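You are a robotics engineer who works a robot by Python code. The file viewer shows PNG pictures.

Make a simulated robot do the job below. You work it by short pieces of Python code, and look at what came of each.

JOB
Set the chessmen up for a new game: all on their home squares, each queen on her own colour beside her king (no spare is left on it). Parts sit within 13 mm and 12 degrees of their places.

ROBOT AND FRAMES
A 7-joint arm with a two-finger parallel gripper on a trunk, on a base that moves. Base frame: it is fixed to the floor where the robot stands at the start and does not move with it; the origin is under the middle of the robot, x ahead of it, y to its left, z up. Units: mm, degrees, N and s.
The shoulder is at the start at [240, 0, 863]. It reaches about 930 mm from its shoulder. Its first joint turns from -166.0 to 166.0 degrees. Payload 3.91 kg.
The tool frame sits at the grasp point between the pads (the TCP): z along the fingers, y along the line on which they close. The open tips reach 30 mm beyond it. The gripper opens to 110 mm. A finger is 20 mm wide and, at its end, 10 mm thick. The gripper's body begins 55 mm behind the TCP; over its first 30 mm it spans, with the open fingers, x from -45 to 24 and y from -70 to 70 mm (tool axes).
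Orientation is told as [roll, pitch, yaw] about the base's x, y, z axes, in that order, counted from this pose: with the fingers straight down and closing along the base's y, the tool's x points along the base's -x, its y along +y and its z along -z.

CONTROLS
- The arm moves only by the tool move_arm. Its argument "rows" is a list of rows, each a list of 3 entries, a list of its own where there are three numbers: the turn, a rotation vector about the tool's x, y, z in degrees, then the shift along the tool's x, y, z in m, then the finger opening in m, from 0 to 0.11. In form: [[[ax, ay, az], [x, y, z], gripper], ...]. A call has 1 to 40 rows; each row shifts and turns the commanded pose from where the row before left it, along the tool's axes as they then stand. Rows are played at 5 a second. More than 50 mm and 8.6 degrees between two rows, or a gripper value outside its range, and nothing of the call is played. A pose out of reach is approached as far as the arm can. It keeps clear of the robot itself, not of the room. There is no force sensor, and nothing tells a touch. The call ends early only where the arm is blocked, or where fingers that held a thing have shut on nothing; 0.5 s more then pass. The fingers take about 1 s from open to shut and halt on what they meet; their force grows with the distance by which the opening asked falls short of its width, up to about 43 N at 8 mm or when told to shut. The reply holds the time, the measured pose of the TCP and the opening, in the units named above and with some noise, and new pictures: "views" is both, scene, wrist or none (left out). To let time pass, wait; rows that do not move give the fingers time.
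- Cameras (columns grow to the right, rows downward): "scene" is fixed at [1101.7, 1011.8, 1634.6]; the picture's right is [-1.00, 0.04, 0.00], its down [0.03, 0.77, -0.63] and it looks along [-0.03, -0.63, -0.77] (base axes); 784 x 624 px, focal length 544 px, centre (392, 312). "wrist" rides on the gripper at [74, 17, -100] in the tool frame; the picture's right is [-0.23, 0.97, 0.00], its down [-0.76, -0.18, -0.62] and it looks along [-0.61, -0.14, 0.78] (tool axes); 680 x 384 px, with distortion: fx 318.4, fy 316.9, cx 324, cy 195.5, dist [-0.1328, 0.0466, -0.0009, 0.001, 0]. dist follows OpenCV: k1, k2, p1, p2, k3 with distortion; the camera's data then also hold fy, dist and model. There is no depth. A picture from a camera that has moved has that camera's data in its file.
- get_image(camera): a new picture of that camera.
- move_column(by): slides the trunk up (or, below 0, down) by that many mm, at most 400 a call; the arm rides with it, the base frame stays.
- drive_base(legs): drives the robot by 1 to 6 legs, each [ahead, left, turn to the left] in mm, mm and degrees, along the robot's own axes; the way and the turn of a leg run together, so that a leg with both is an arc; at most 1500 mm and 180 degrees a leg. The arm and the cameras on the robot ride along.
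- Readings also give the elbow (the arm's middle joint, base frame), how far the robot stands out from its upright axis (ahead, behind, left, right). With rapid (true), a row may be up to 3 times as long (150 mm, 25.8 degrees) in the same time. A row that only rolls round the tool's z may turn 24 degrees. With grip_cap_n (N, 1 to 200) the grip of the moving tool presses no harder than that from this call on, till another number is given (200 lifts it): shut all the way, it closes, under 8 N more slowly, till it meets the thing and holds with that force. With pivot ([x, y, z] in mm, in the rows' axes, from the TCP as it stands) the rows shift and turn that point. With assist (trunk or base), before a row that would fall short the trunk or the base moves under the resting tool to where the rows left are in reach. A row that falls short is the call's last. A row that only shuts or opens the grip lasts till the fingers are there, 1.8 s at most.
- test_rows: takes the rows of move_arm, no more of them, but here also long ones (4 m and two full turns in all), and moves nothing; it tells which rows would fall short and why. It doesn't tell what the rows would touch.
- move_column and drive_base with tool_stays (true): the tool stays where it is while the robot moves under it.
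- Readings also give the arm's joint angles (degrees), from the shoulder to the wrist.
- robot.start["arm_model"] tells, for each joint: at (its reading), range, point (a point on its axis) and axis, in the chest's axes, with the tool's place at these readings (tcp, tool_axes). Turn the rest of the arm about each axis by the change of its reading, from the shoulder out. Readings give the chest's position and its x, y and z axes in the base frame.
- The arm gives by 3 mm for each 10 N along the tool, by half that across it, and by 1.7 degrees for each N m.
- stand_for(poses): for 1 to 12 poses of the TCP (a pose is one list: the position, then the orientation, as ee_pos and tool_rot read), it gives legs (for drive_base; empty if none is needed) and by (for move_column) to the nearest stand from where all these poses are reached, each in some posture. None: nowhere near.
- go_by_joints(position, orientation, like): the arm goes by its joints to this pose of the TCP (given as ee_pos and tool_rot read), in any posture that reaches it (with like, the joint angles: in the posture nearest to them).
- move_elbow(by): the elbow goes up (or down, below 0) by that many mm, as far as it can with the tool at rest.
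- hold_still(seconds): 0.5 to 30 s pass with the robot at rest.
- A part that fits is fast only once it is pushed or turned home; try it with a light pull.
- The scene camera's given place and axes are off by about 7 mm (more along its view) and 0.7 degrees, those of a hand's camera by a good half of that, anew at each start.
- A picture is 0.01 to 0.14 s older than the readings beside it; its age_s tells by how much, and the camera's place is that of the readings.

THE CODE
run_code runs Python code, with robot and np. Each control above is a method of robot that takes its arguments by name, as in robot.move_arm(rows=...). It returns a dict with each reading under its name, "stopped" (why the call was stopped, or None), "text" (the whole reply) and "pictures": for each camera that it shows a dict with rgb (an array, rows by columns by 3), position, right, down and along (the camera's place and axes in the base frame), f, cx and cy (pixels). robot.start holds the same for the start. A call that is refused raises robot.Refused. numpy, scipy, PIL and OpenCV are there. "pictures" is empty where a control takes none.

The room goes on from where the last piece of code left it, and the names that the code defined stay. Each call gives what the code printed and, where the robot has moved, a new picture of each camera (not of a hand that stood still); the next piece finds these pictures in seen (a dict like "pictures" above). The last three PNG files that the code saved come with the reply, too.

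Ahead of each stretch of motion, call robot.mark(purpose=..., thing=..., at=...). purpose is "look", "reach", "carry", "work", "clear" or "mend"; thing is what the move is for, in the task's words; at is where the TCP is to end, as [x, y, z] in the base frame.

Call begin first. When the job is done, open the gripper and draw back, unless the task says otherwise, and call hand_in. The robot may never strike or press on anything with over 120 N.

Request:
begin()

```text
The code runs in /workdir/runs/start0.
time: 0.0
ee_pos: [539.2, 390.8, 992.1]
tool_rot: [0.0, 0.1, 0.0]
finger_gap: 110.0
joint angles: [-5.6, 118.2, -69.3, 80.4, -63.3, 112.7, -83.3]
elbow: [547.0, 62.6, 1042.8]
trunk travel left (down, up): [-378.0, 305.0]
robot x, y, heading: [2.1, -0.1, 0.0]
stands out: [624.0, 340.0, 461.0, 340.0]
chest position: [139.4, 0.5, 863.2]
chest axes: [[1.0, 0.0, 0.0], [0.0, 1.0, 0.0], [0.0, 0.0, 1.0]]
at 0 s; pictures: scene, wrist
```

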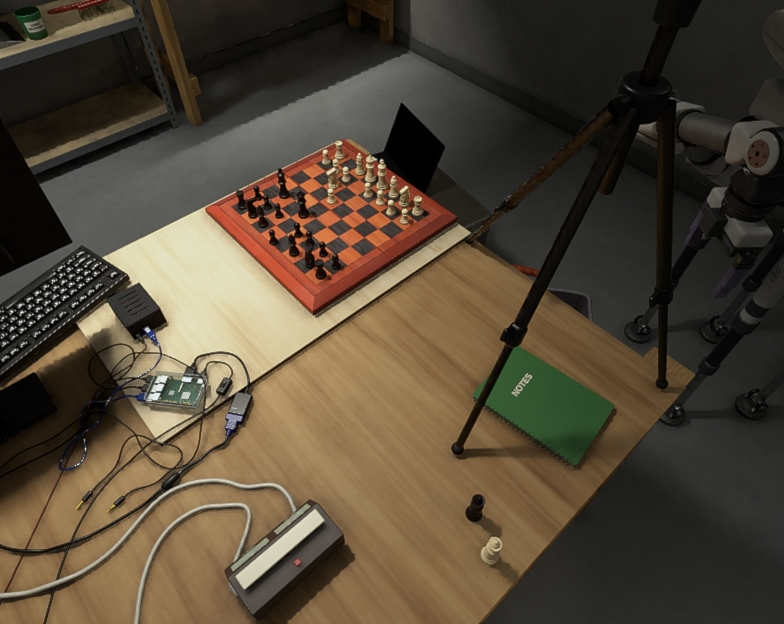

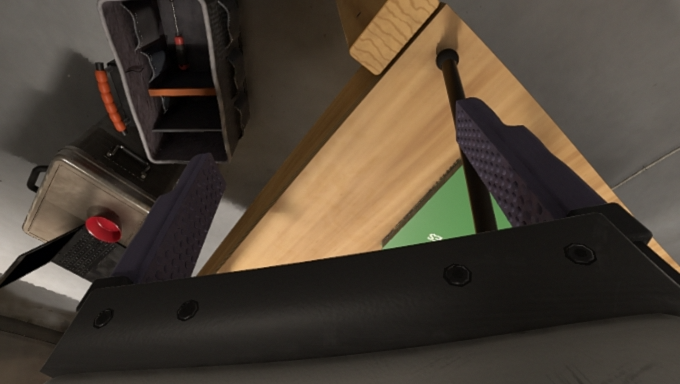

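```python
import numpy as np, cv2
from PIL import Image
s=robot.start
for k,v in s.items():
    if k!='pictures': print(k,v)
for c,p in s['pictures'].items():
    print(c,{k:(v if k!='rgb' else v.shape) for k,v in p.items()})
im=s['pictures']['scene']['rgb']
Image.fromarray(im).save('s0.png')
Image.fromarray(im[120:330,190:480]).resize((1450,1050),Image.LANCZOS).save('board.png')
Image.fromarray(im).resize((1568,1248),Image.LANCZOS).save('s0big.png')
```

```text
stopped None
text time: 0.0
ee_pos: [539.2, 390.8, 992.1]
tool_rot: [0.0, 0.1, 0.0]
finger_gap: 110.0
joint angles: [-5.6, 118.2, -69.3, 80.4, -63.3, 112.7, -83.3]
elbow: [547.0, 62.6, 1042.8]
trunk travel left (down, up): [-378.0, 305.0]
robot x, y, heading: [2.1, -0.1, 0.0]
stands out: [624.0, 340.0, 461.0, 340.0]
chest position: [139.4, 0.5, 863.2]
chest axes: [[1.0, 0.0, 0.0], [0.0, 1.0, 0.0], [0.0, 0.0, 1.0]]
time 0.0
ee_pos [539.2, 390.8, 992.1]
tool_rot [0.0, 0.1, 0.0]
finger_gap 110.0
joint angles [-5.6, 118.2, -69.3, 80.4, -63.3, 112.7, -83.3]
elbow [547.0, 62.6, 1042.8]
trunk travel left (down, up) [-378.0, 305.0]
robot x, y, heading [2.1, -0.1, 0.0]
stands out [624.0, 340.0, 461.0, 340.0]
chest position [139.4, 0.5, 863.2]
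chest axes [[1.0, 0.0, 0.0], [0.0, 1.0, 0.0], [0.0, 0.0, 1.0]]
arm_model {'at': [-5.61, 118.21, -69.33, 80.41, -63.3, 112.66, -83.31], 'range': [[-164.0, 164.0], [-66.0, 124.0], [-147.0, 147.0], [2.0, 147.0], [-164.0, 164.0], [-115.0, 115.0], [-172.0, 172.0]], 'point': [[100.0, 0.0, 100.0], [100.0, 0.0, 0.0], [194.7, 9.3, 51.1], [406.6, 63.3, 181.2], [426.2, 166.5, 240.2], [399.8, 390.8, 334.6], [399.8, 390.8, 264.6]], 'axis': [[0.0, 0.0, -1.0], [0.0977, -0.9952, 0.0], [0.877, 0.0861, 0.4727], [-0.4057, -0.3946, 0.8244], [-0.1078, 0.9164, 0.3855], [-0.9931, -0.117, 0.0004], [-0.0004, 0.0002, -1.0]], 'slides': [False, False, False, False, False, False, False], 'tcp': [399.8, 390.8, 129.6], 'tool_axes': [[-1.0, -0.0006, 0.0004], [-0.0006, 1.0, 0.0002], [-0.0004, 0.0002, -1.0]]}
scene {'position': array([1101.7, 1011.8, 1634.6]), 'right': array([-0.9992,  0.0401,  0.    ]), 'down': array([ 0.031 ,  0.7736, -0.633 ]), 'along': array([-0.0254, -0.6325, -0.7742]), 'f': 543.6, 'cx': 392.0, 'cy': 312.0, 'age_s': 0.097, 'rgb': (624, 784, 3)}
wrist {'position': array([ 466.5,  407.6, 1091.3]), 'right': array([2.262e-01, 9.741e-01, 9.000e-04]), 'down': array([ 0.7613, -0.1774,  0.6236]), 'along': array([ 0.6076, -0.1404, -0.7817]), 'f': 318.4, 'cx': 324.0, 'cy': 195.5, 'fy': 316.9, 'dist': array([-0.1328,  0.0466, -0.0009,  0.001 ,  0.    ]), 'model': 'radial', 'age_s': 0.017, 'rgb': (384, 680, 3)}
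at 0 s; pictures: s0.png, board.png, s0big.png
```

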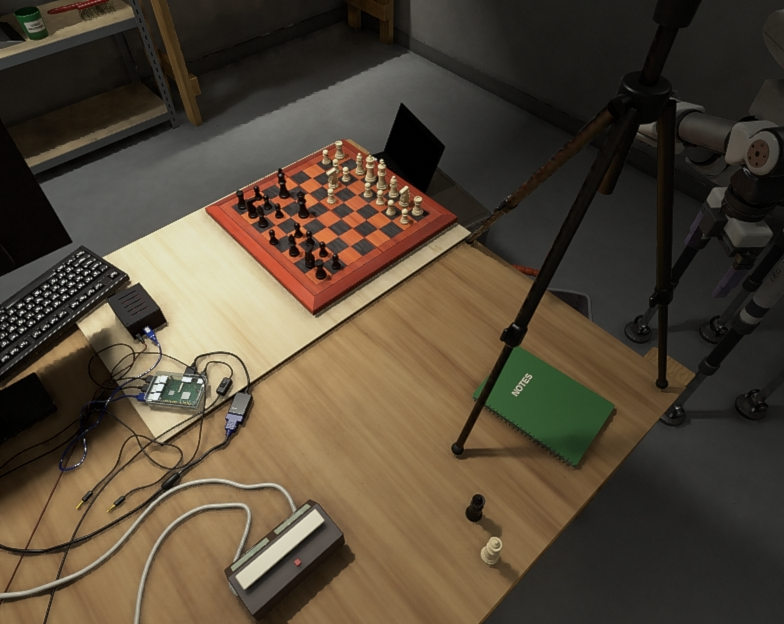

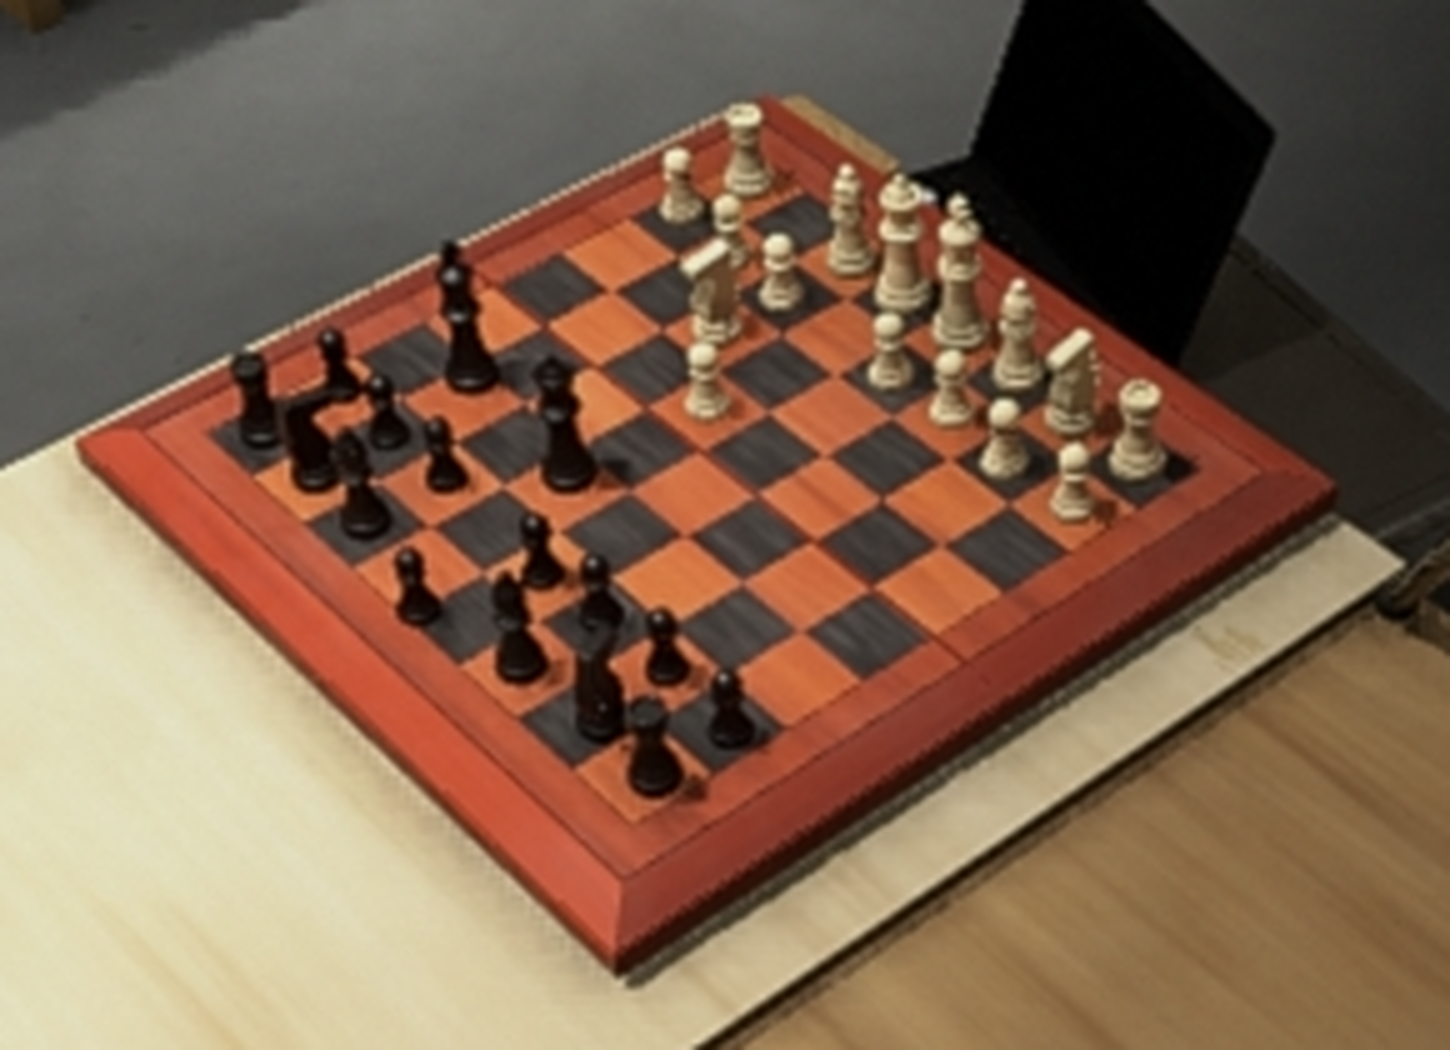

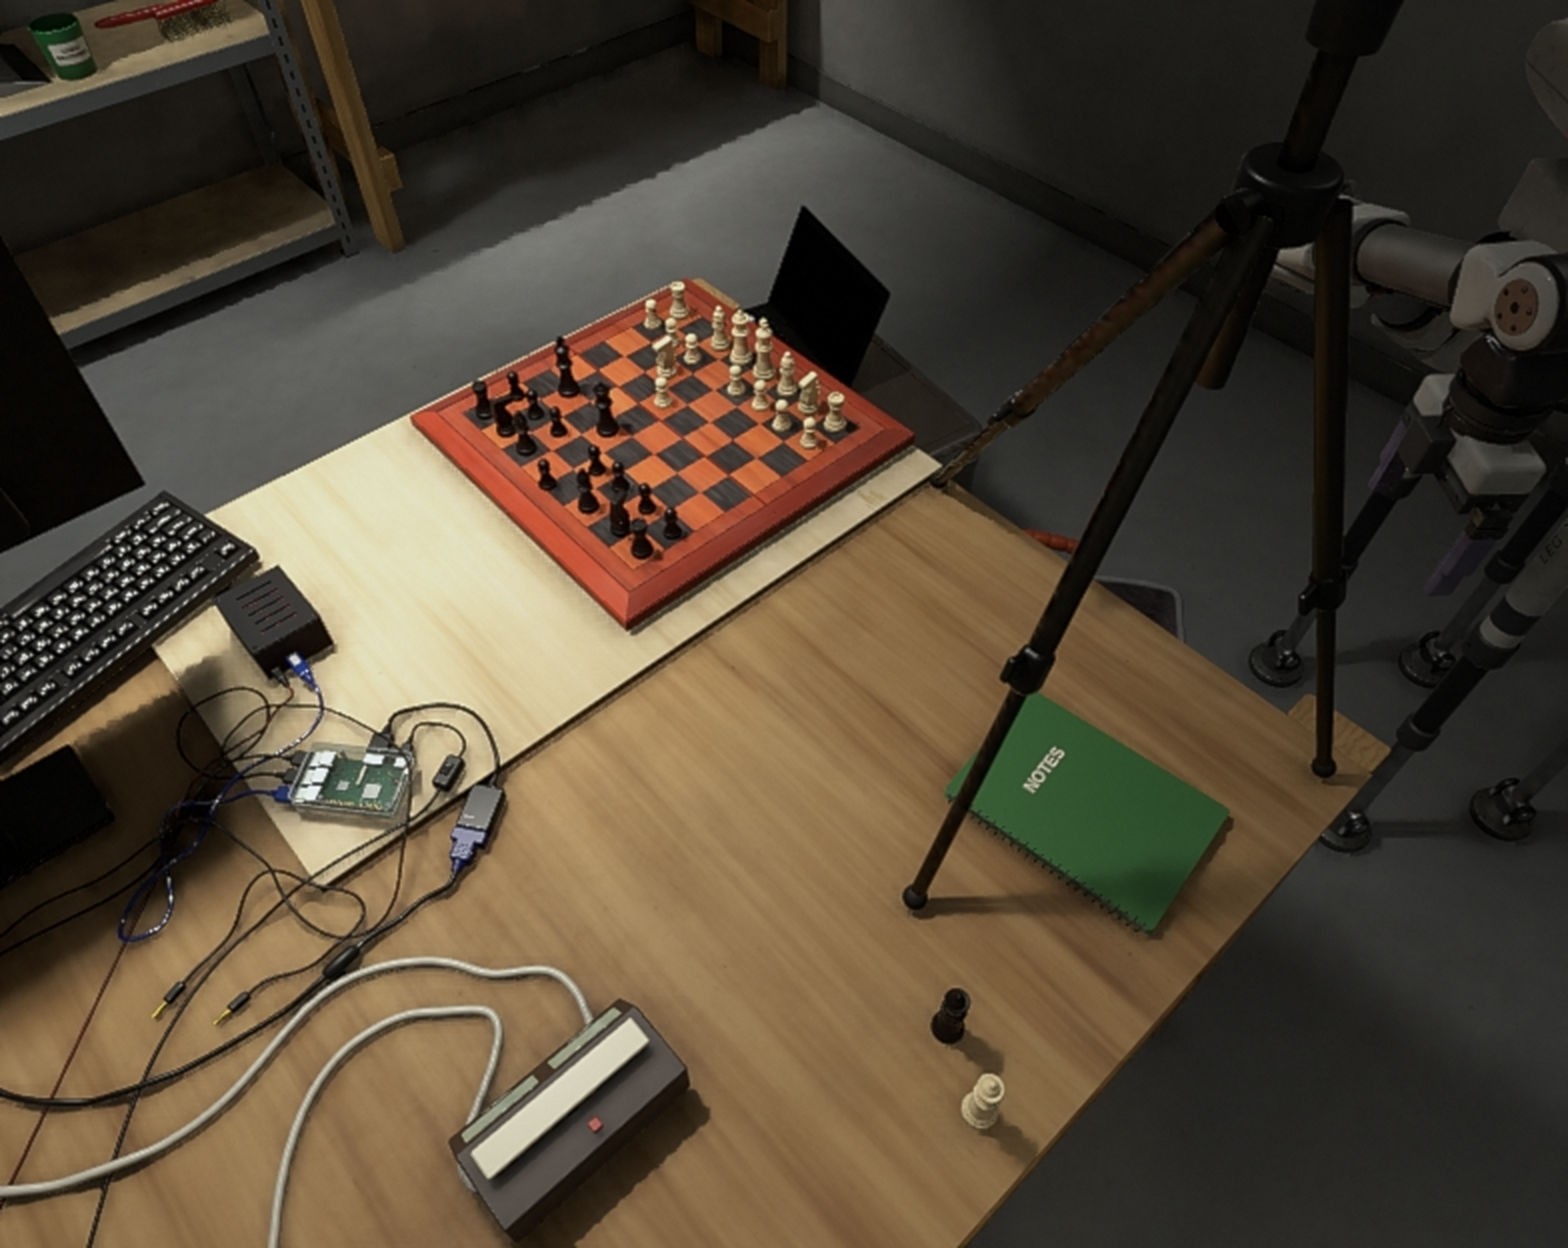

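```python
def ray(p,u,v):
    if 'dist' in p:
        K=np.array([[p['f'],0,p['cx']],[0,p['fy'],p['cy']],[0,0,1]])
        x,y=cv2.undistortPointsIter(np.array([[[u,v]]],float),K,np.array(p['dist']),None,None,(3,100,1e-9))[0,0]
    else:
        x=(u-p['cx'])/p['f'];y=(v-p['cy'])/p['f']
    d=x*np.array(p['right'])+y*np.array(p['down'])+np.array(p['along'])
    return np.array(p['position'],float),d/np.linalg.norm(d)
def onz(p,u,v,z):
    o,d=ray(p,u,v);return o+d*(z-o[2])/d[2]
def proj(p,P):
    P=np.atleast_2d(P)-p['position']
    c=np.stack([P@p['right'],P@p['down'],P@p['along']],1)
    x=c[:,0]/c[:,2];y=c[:,1]/c[:,2]
    if 'dist' in p:
        k1,k2,p1,p2,k3=p['dist'];r=x*x+y*y;g=1+k1*r+k2*r*r+k3*r**3
        x,y=x*g+2*p1*x*y+p2*(r+2*x*x),y*g+p1*(r+2*y*y)+2*p2*x*y
    return np.stack([p['cx']+p['f']*x,p['cy']+p.get('fy',p['f'])*y],1)
def tri(rs):
    A=np.zeros((3,3));b=np.zeros(3)
    for o,d in rs:
        M=np.eye(3)-np.outer(d,d);A+=M;b+=M@o
    X=np.linalg.solve(A,b)
    return X,[round(np.linalg.norm(np.cross(X-o,d)),1) for o,d in rs]
def avg(cam,n=8):
    ps=[robot.get_image(camera=cam)['pictures'][cam] for i in range(n)]
    p=dict(ps[0]);p['rgb']=np.mean([q['rgb'].astype(float) for q in ps],0)
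    for k in ['position','right','down','along']: p[k]=np.mean([q[k] for q in ps],0)
    return p
def crop(p,box,sc,name,gamma=1.0):
    im=p['rgb'] if isinstance(p,dict) else p
    x0,y0,x1,y1=box
    a=(np.clip(im[y0:y1,x0:x1]/255.,0,1)**gamma*255).astype(np.float32)
    a=cv2.resize(a,None,fx=sc,fy=sc,interpolation=cv2.INTER_CUBIC)
    a=np.clip(a,0,255).astype(np.uint8)
    if name: Image.fromarray(a).save(name)
    return a
S0=avg('scene',10);W0=avg('wrist',6)
print(robot.get_image(camera='scene')['text'])
crop(S0,(0,0,784,624),2,'a.png',0.55)
crop(W0,(0,0,680,384),2,'b.png',0.7)
crop(S0,(190,120,480,330),5,'c.png',0.6)
print(tri([ray(S0,661.5,385),ray(W0,447,57)]))
print(tri([ray(S0,695,373),ray(W0,440,2)]))
print(tri([ray(S0,654,348),ray(W0,350,53)]))
```

```text
taken
(array([577.15024238, 503.76934789, 769.18425212]), [np.float64(6.1), np.float64(6.1)])
(array([520.81402756, 492.94652699, 791.80065081]), [np.float64(4.7), np.float64(4.7)])
(array([555.81096009, 411.16696153, 756.34910494]), [np.float64(4.7), np.float64(4.7)])
at 0 s; pictures: a.png, b.png, c.png
```

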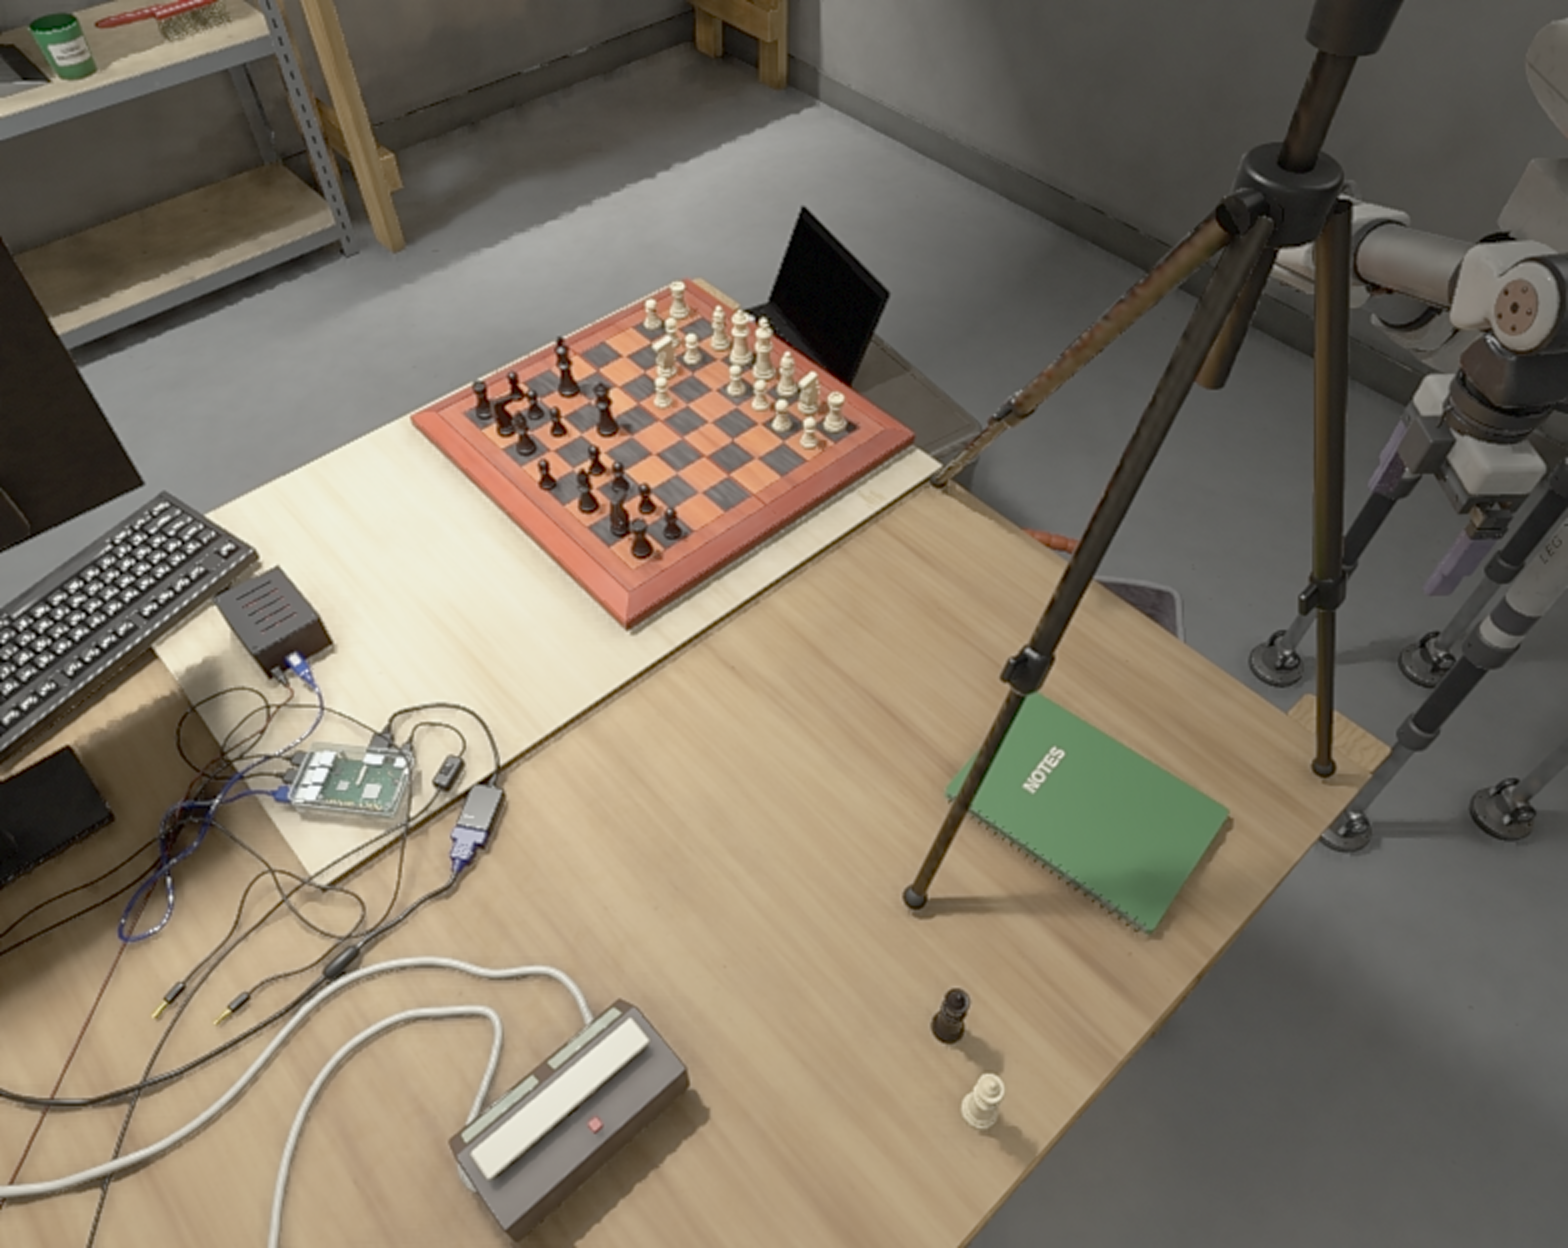

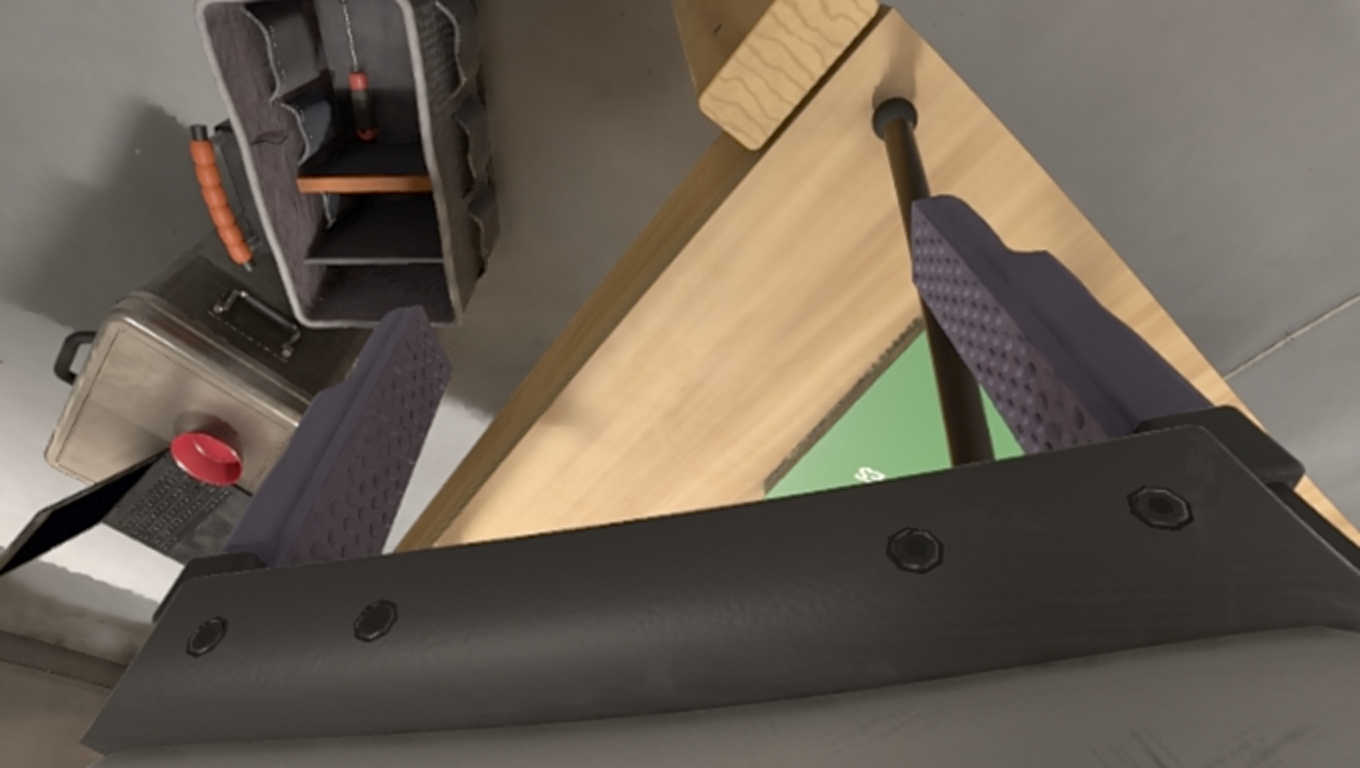

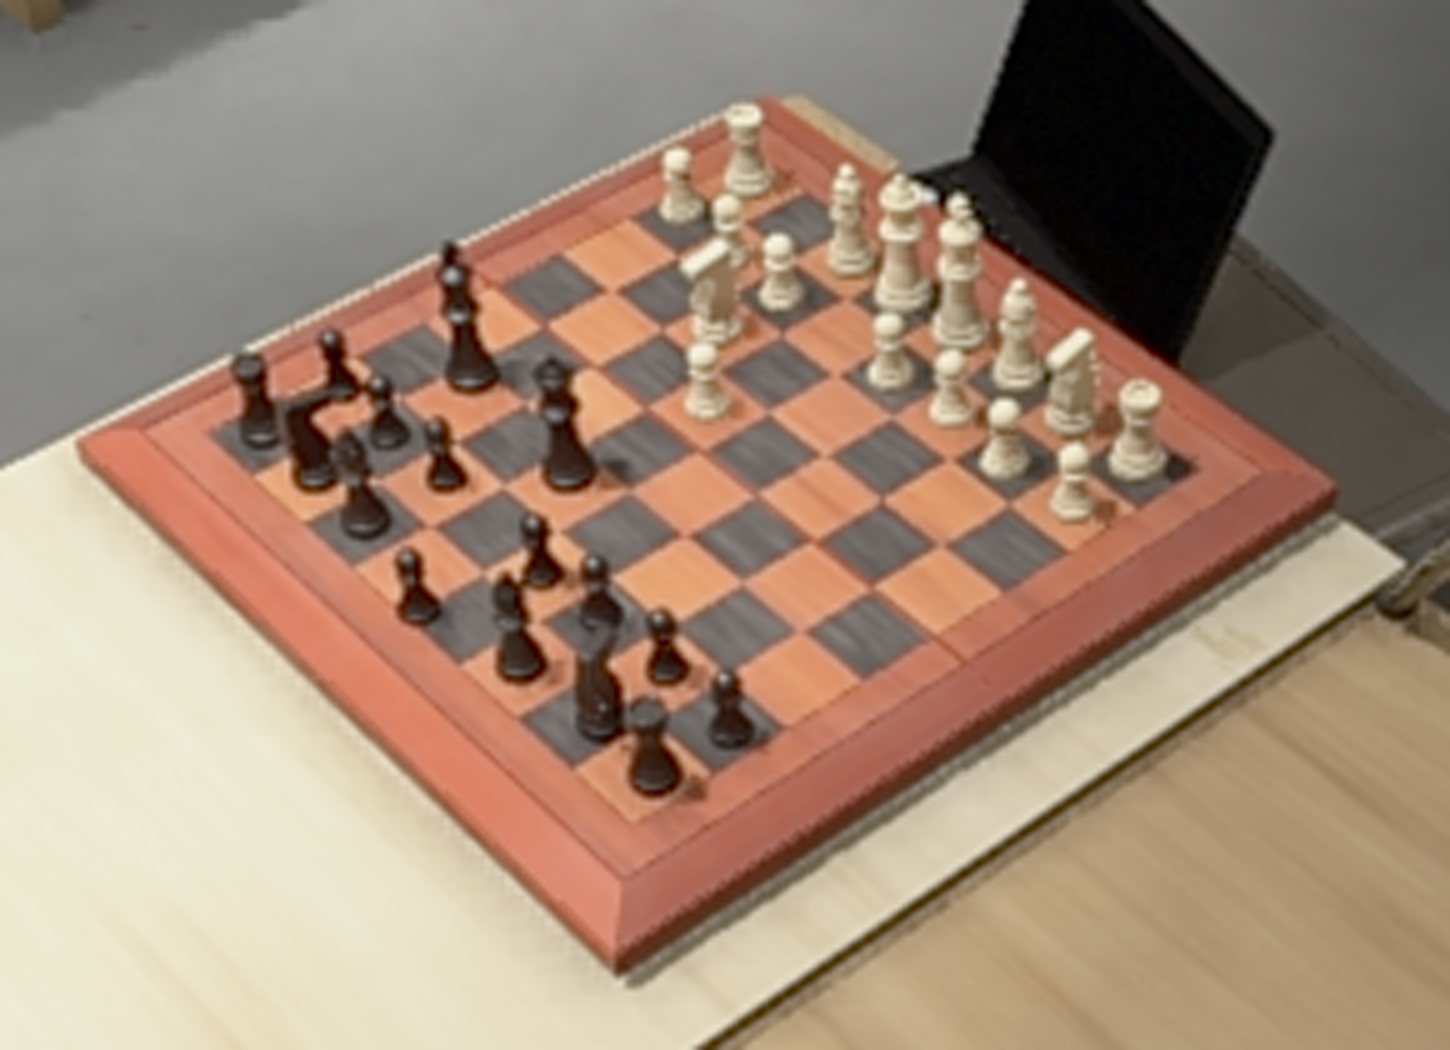

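```python
from scipy.optimize import least_squares
from scipy.spatial.transform import Rotation as Rot
def c2p(x,y): return (190+(x+.5)/5-.5,120+(y+.5)/5-.5)
# board coords (file i 0..8 a..h, rank j 0..8): a1 = right corner (dark)
pts={(0,0):(1200,465),(8,8):(208,435),(0,8):(637,822),(1,3):(943,545),(1,4):(875,586),(1,5):(803,632),(2,3):(884,498),(2,4):(817,537),(2,5):(746,579),(3,3):(826,453),(3,4):(759,492),(3,5):(688,533),(4,3):(772,410),(4,4):(704,447),(7,4):(549,327),(7,3):(616,291),(6,4):(597,365),(5,7):(433,527),(2,2):(948,457)}
G=np.array(list(pts.keys()),float);U=np.array([c2p(*v) for v in pts.values()])
H,_=cv2.findHomography(G,U)
print(np.round(cv2.perspectiveTransform(G[None],H)[0]-U,2).T)
for z in (770,785,800):
    P=np.array([onz(S0,*u,z) for u in U])
    A=np.c_[G,np.ones(len(G))]
    M=np.linalg.lstsq(A,P[:,:2],rcond=None)[0]
    print(z,M.round(1),np.linalg.norm(M[:2],axis=1),np.degrees(np.arctan2(M[:2,1],M[:2,0])),np.array([4,4,1])@M)
for n,u in dict(tcorner=(695,373),foot1=(661.5,385),foot2=(457.5,449),foot3=(468.5,240),ply=(471,233),farcorner=(350,139),edge=(482,624),b1=(457,218),b2=(314,314),b3=(206,210),b4=(343,140)).items():
    print(n,onz(S0,*u,765).round())
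for n,u in dict(f1=(637,330),f2=(715,330),f3=(750,405),f4=(672,414),wall=(410,52),wall2=(700,213),shelf=(175,127),shelf2=(197,124)).items():
    print(n,onz(S0,*u,0).round())
for n,u in dict(bag1=(228,160),bag2=(150,161),bag3=(100,0),case1=(23,232),case2=(65,150),cup=(103,228),lap=(0,285)).items():
    print(n,onz(W0,*u,0).round(),onz(W0,*u,250).round())
# top view
def topview(p,z,x0,x1,y0,y1,res=1.0,gamma=.7):
    xs=np.arange(x0,x1,res);ys=np.arange(y1,y0,-res)
    X,Y=np.meshgrid(xs,ys)
    uv=proj(p,np.c_[X.ravel(),Y.ravel(),np.full(X.size,z)]).reshape(X.shape+(2,)).astype(np.float32)
    return cv2.remap(((p['rgb']/255.)**gamma*255).astype(np.uint8),uv[...,0],uv[...,1],cv2.INTER_CUBIC)
Image.fromarray(topview(S0,765,0,2000,-800,1200,2)).save('a.png')
```

```text
[[-0.24  0.22 -0.15  0.08 -0.08  0.12  0.09 -0.24 -0.19  0.26 -0.04  0.05
  -0.04 -0.09 -0.36 -0.25  0.16  0.07  0.61]
 [ 0.02 -0.22  0.23 -0.53 -0.23 -0.67 -0.16  0.27  0.35  0.07  0.24  0.26
   0.17  0.49 -0.25 -0.1   0.16 -0.16  0.05]]
770 [[ 2.740e+01 -3.310e+01]
 [ 3.270e+01  2.790e+01]
 [ 9.698e+02 -9.000e-01]] [43.00728348 42.94884127] [-50.35372622  40.42884597] [1210.3567635   -21.94664771]
785 [[ 27.  -32.5]
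 [ 32.1  27.4]
 [972.1  16.7]] [42.2611474  42.20371911] [-50.35372622  40.42884597] [1208.47167045   -4.01211183]
800 [[ 26.5 -32. ]
 [ 31.6  26.9]
 [974.4  34.2]] [41.51501132 41.45859696] [-50.35372622  40.42884597] [1206.58657739   13.92242404]
tcorner [506. 473. 765.]
foot1 [579. 497. 765.]
foot2 [973. 609. 765.]
foot3 [887.  93. 765.]
ply [878.  70. 765.]
farcorner [1165. -327.  765.]
edge [969. 873. 765.]
b1 [905.  16. 765.]
b2 [1234.  300.  765.]
b3 [1514.  -38.  765.]
b4 [1185. -323.  765.]
f1 [ 126. -199.    0.]
f2 [-169. -187.   -0.]
f3 [-154.  134.    0.]
f4 [124. 158.   0.]
wall [  848. -2460.     0.]
wall2 [-380. -850.    0.]
shelf [ 2163. -1655.     0.]
shelf2 [ 2050. -1680.     0.]
bag1 [1045. -128.    0.] [912.  -5. 250.]
bag2 [ 969. -457.    0.] [ 854. -259.  250.]
bag3 [ 392. -294.    0.] [ 409. -133.  250.]
case1 [ 1195. -1422.     0.] [ 1028. -1003.   250.]
case2 [ 826. -801.    0.] [ 744. -524.  250.]
cup [1267. -939.    0.] [1084. -630.  250.]
lap [ 1567. -2002.     0.] [ 1315. -1450.   250.]
at 0 s; pictures: a.png
```

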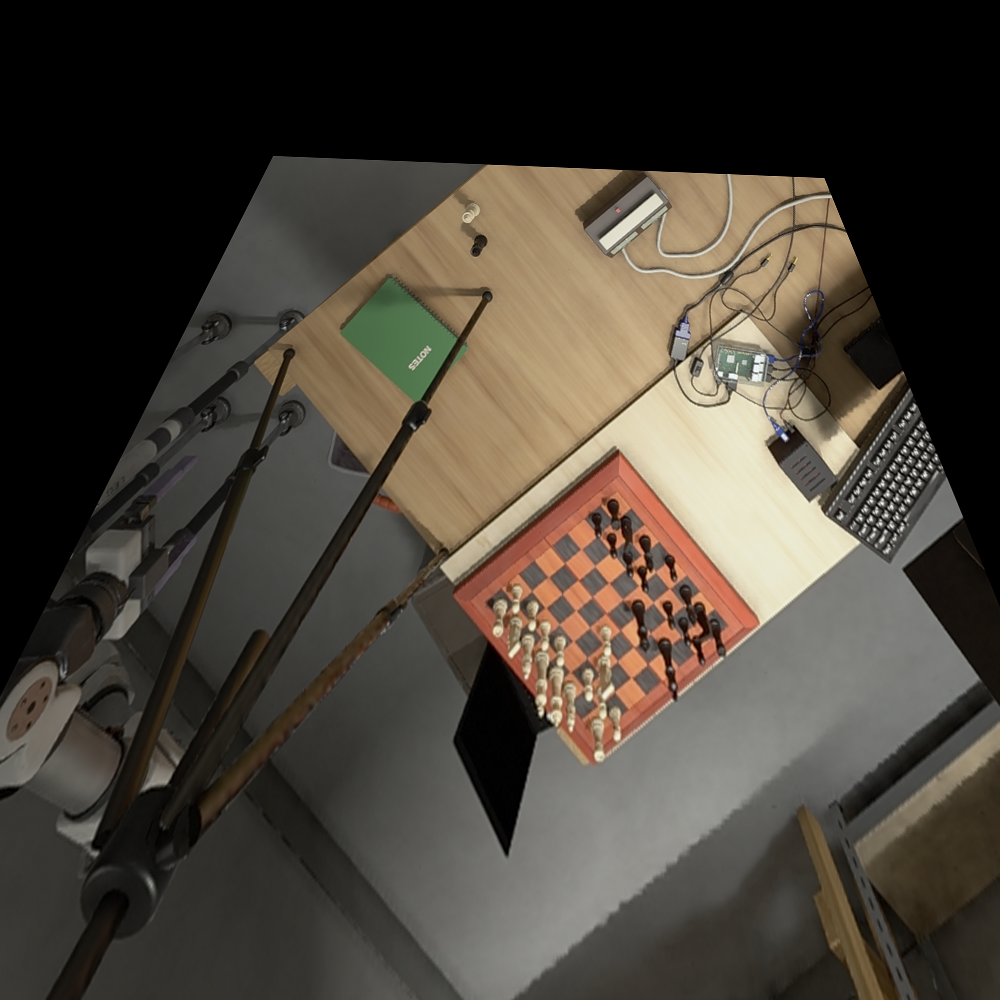

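```python
crop(S0,(360,90,620,340),5,'a.png',0.45)
crop(W0,(0,0,280,310),4,'b.png',0.55)
crop(S0,(584,0,784,450),3,'c.png',0.45)
for P in ([1334,76,830],[1307,108,830],[1324,-44,830]):
    for pit in (0,-20,-35):
        print(P,pit,robot.stand_for(poses=[P+[0,pit,0]])['text'])
```

```text
[1334, 76, 830] 0 legs: None
by: None
[1334, 76, 830] -20 legs: None
by: None
[1334, 76, 830] -35 legs: None
by: None
[1307, 108, 830] 0 legs: None
by: None
[1307, 108, 830] -20 legs: None
by: None
[1307, 108, 830] -35 legs: None
by: None
[1324, -44, 830] 0 legs: None
by: None
[1324, -44, 830] -20 legs: None
by: None
[1324, -44, 830] -35 legs: None
by: None
at 0 s; pictures: scene, wrist, a.png, b.png, c.png
```

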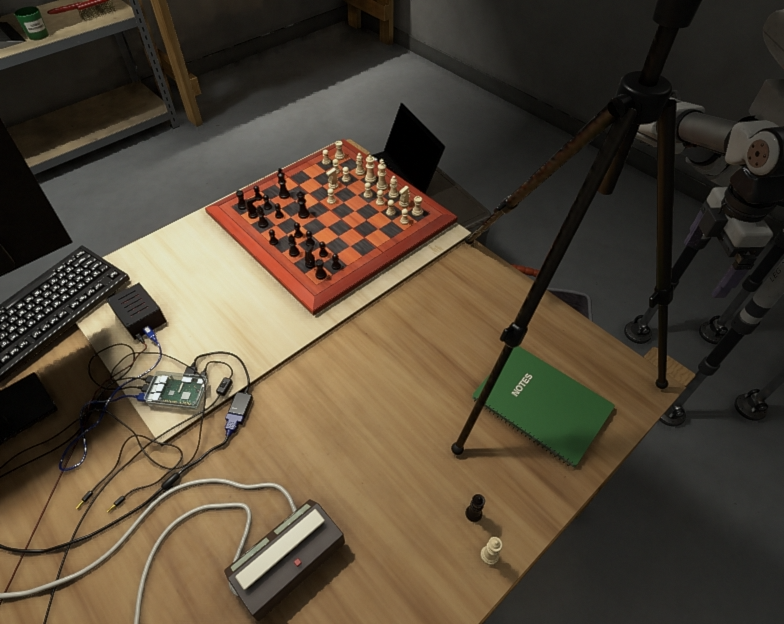

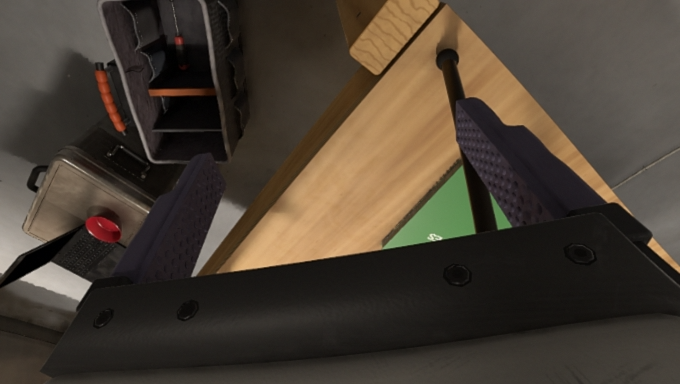

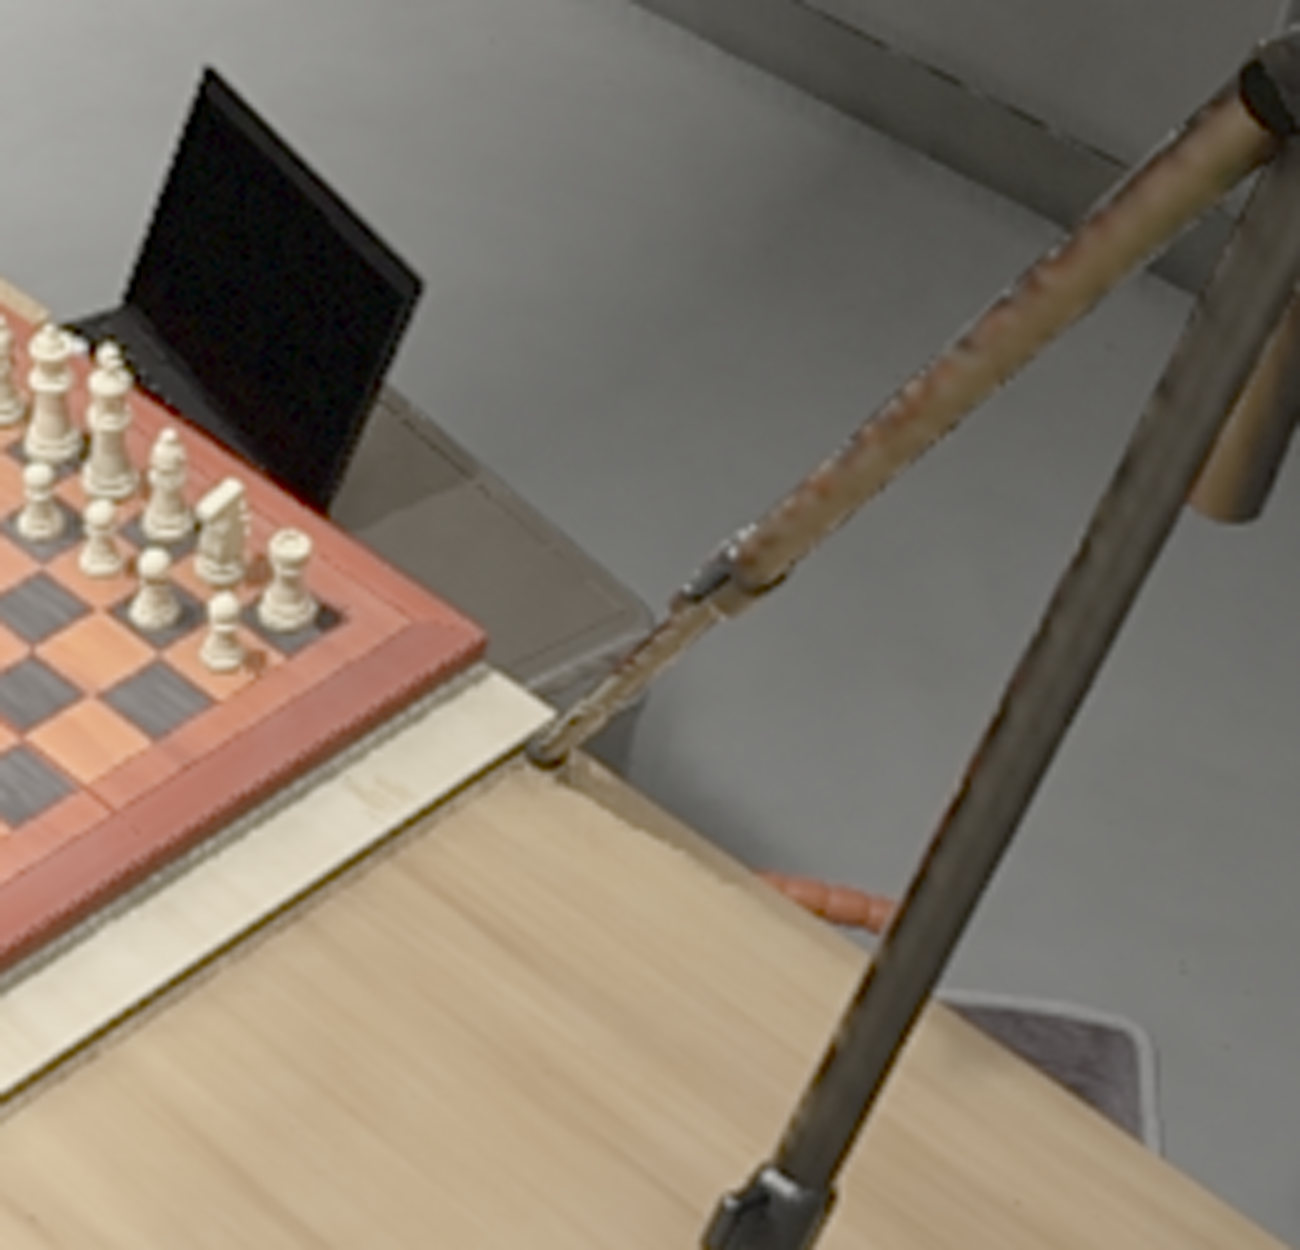

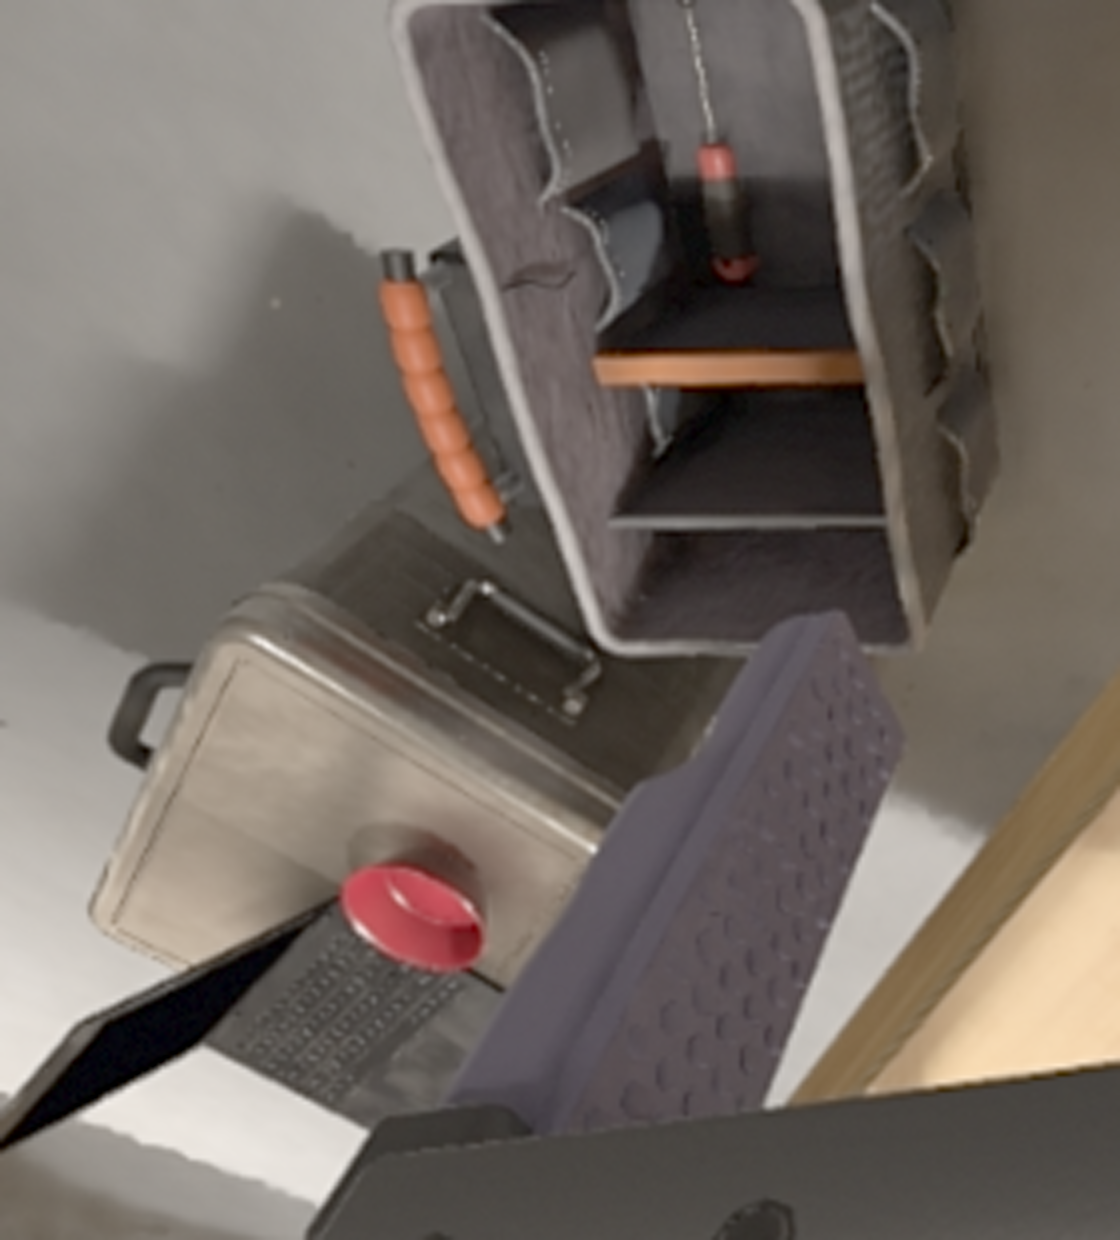

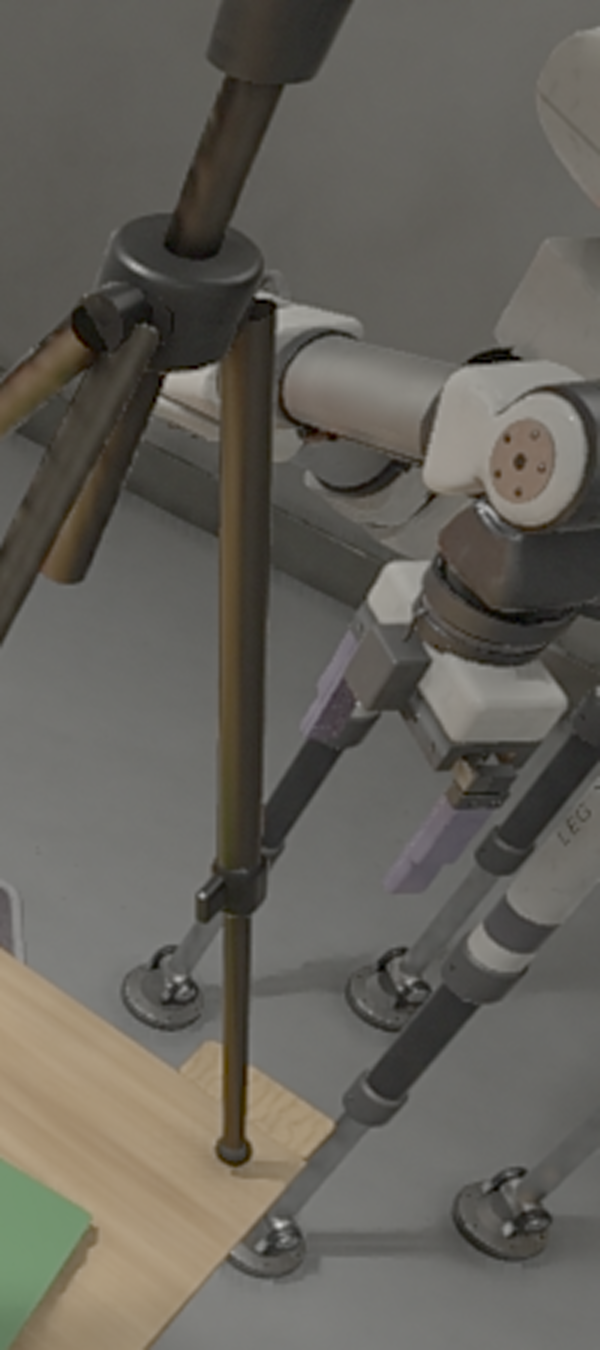

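```python
sa=lambda x,y:(360+x/5-.4,90+y/5-.4)
wa=lambda x,y:(x/4-.4,y/4-.4)
for n,a,b in [('bagcorner',(1138,1030),(400,10)),('casecorner',(648,612),(228,635)),('laptop top near',(422,285),(75,1030)),('handle',(830,900),(435,400))]:
    print(n,tri([ray(S0,*sa(*a)),ray(W0,*wa(*b))]))
for z in (300,350):
  print(z,[onz(W0,*wa(*b),z).round() for b in [(400,10),(810,0),(920,645),(605,645)]])
for z in (350,400):
  print(z,[onz(W0,*wa(*b),z).round() for b in [(228,635),(92,920),(600,850),(110,740)]])
for z in (550,600):
  print(z,[onz(S0,*sa(*b),z).round() for b in [(422,285),(207,66)]])
for n,u in dict(mon=(72,243),mon2=(0,120),mon3=(0,275),kb=(82,246)).items(): print(n,[onz(S0,*u,z).round() for z in (0,765,900,1100)])
for n,u in dict(shelf=(175,127),shelf1=(0,195),ladder=(197,124),corner=(410,52),w=(560,130),w2=(200,125),w3=(40,180),w4=(355,28)).items(): print(n,onz(S0,*u,0).round())
for P in ([1090,-100,830],[1200,0,830],[900,0,830]):
    print(P,robot.stand_for(poses=[P+[0,0,0]])['text'])
```

```text
bagcorner (array([ 418.50200784, -115.17728301,  296.79012545]), [np.float64(7.8), np.float64(7.8)])
casecorner (array([ 711.46001244, -410.67890074,  404.15360132]), [np.float64(8.8), np.float64(8.8)])
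laptop top near (array([ 871.17341305, -518.31318179,  600.32850878]), [np.float64(3.7), np.float64(3.7)])
handle (array([ 616.7213359 , -194.59708098,  348.11432446]), [np.float64(4.3), np.float64(4.3)])
300 [array([ 416., -104.,  300.]), array([475., 128., 300.]), array([890.,  23., 300.]), array([ 831., -216.,  300.])]
350 [array([419., -72., 350.]), array([475., 145., 350.]), array([863.,  47., 350.]), array([ 808., -177.,  350.])]
350 [array([ 728., -461.,  350.]), array([ 951., -826.,  350.]), array([ 982., -292.,  350.]), array([ 786., -635.,  350.])]
400 [array([ 711., -402.,  400.]), array([ 918., -743.,  400.]), array([ 947., -245.,  400.]), array([ 765., -565.,  400.])]
550 [array([ 858., -600.,  550.]), array([ 992., -888.,  550.])]
600 [array([ 870., -525.,  600.]), array([ 997., -801.,  600.])]
mon [array([2418., -765.,    0.]), array([1802.,   66.,  765.]), array([1693.,  213.,  900.]), array([1532.,  431., 1100.])]
mon2 [array([ 3133., -1763.,     0.]), array([2182., -464.,  765.]), array([2014., -235.,  900.]), array([1766.,  104., 1100.])]
mon3 [array([2651., -585.,    0.]), array([1926.,  162.,  765.]), array([1798.,  294.,  900.]), array([1608.,  490., 1100.])]
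kb [array([2369., -745.,    0.]), array([1776.,   77.,  765.]), array([1671.,  222.,  900.]), array([1516.,  437., 1100.])]
shelf [ 2163. -1655.     0.]
shelf1 [ 2866. -1110.     0.]
ladder [ 2050. -1680.     0.]
corner [  848. -2460.     0.]
w [  100. -1544.     0.]
w2 [ 2032. -1670.     0.]
w3 [ 2719. -1218.     0.]
w4 [ 1199. -2819.     0.]
[1090, -100, 830] legs: None
by: None
[1200, 0, 830] legs: None
by: None
[900, 0, 830] legs: [[75.0, 75.0, 0.0]]
by: 100.0
at 0 s; pictures: scene, wrist
```

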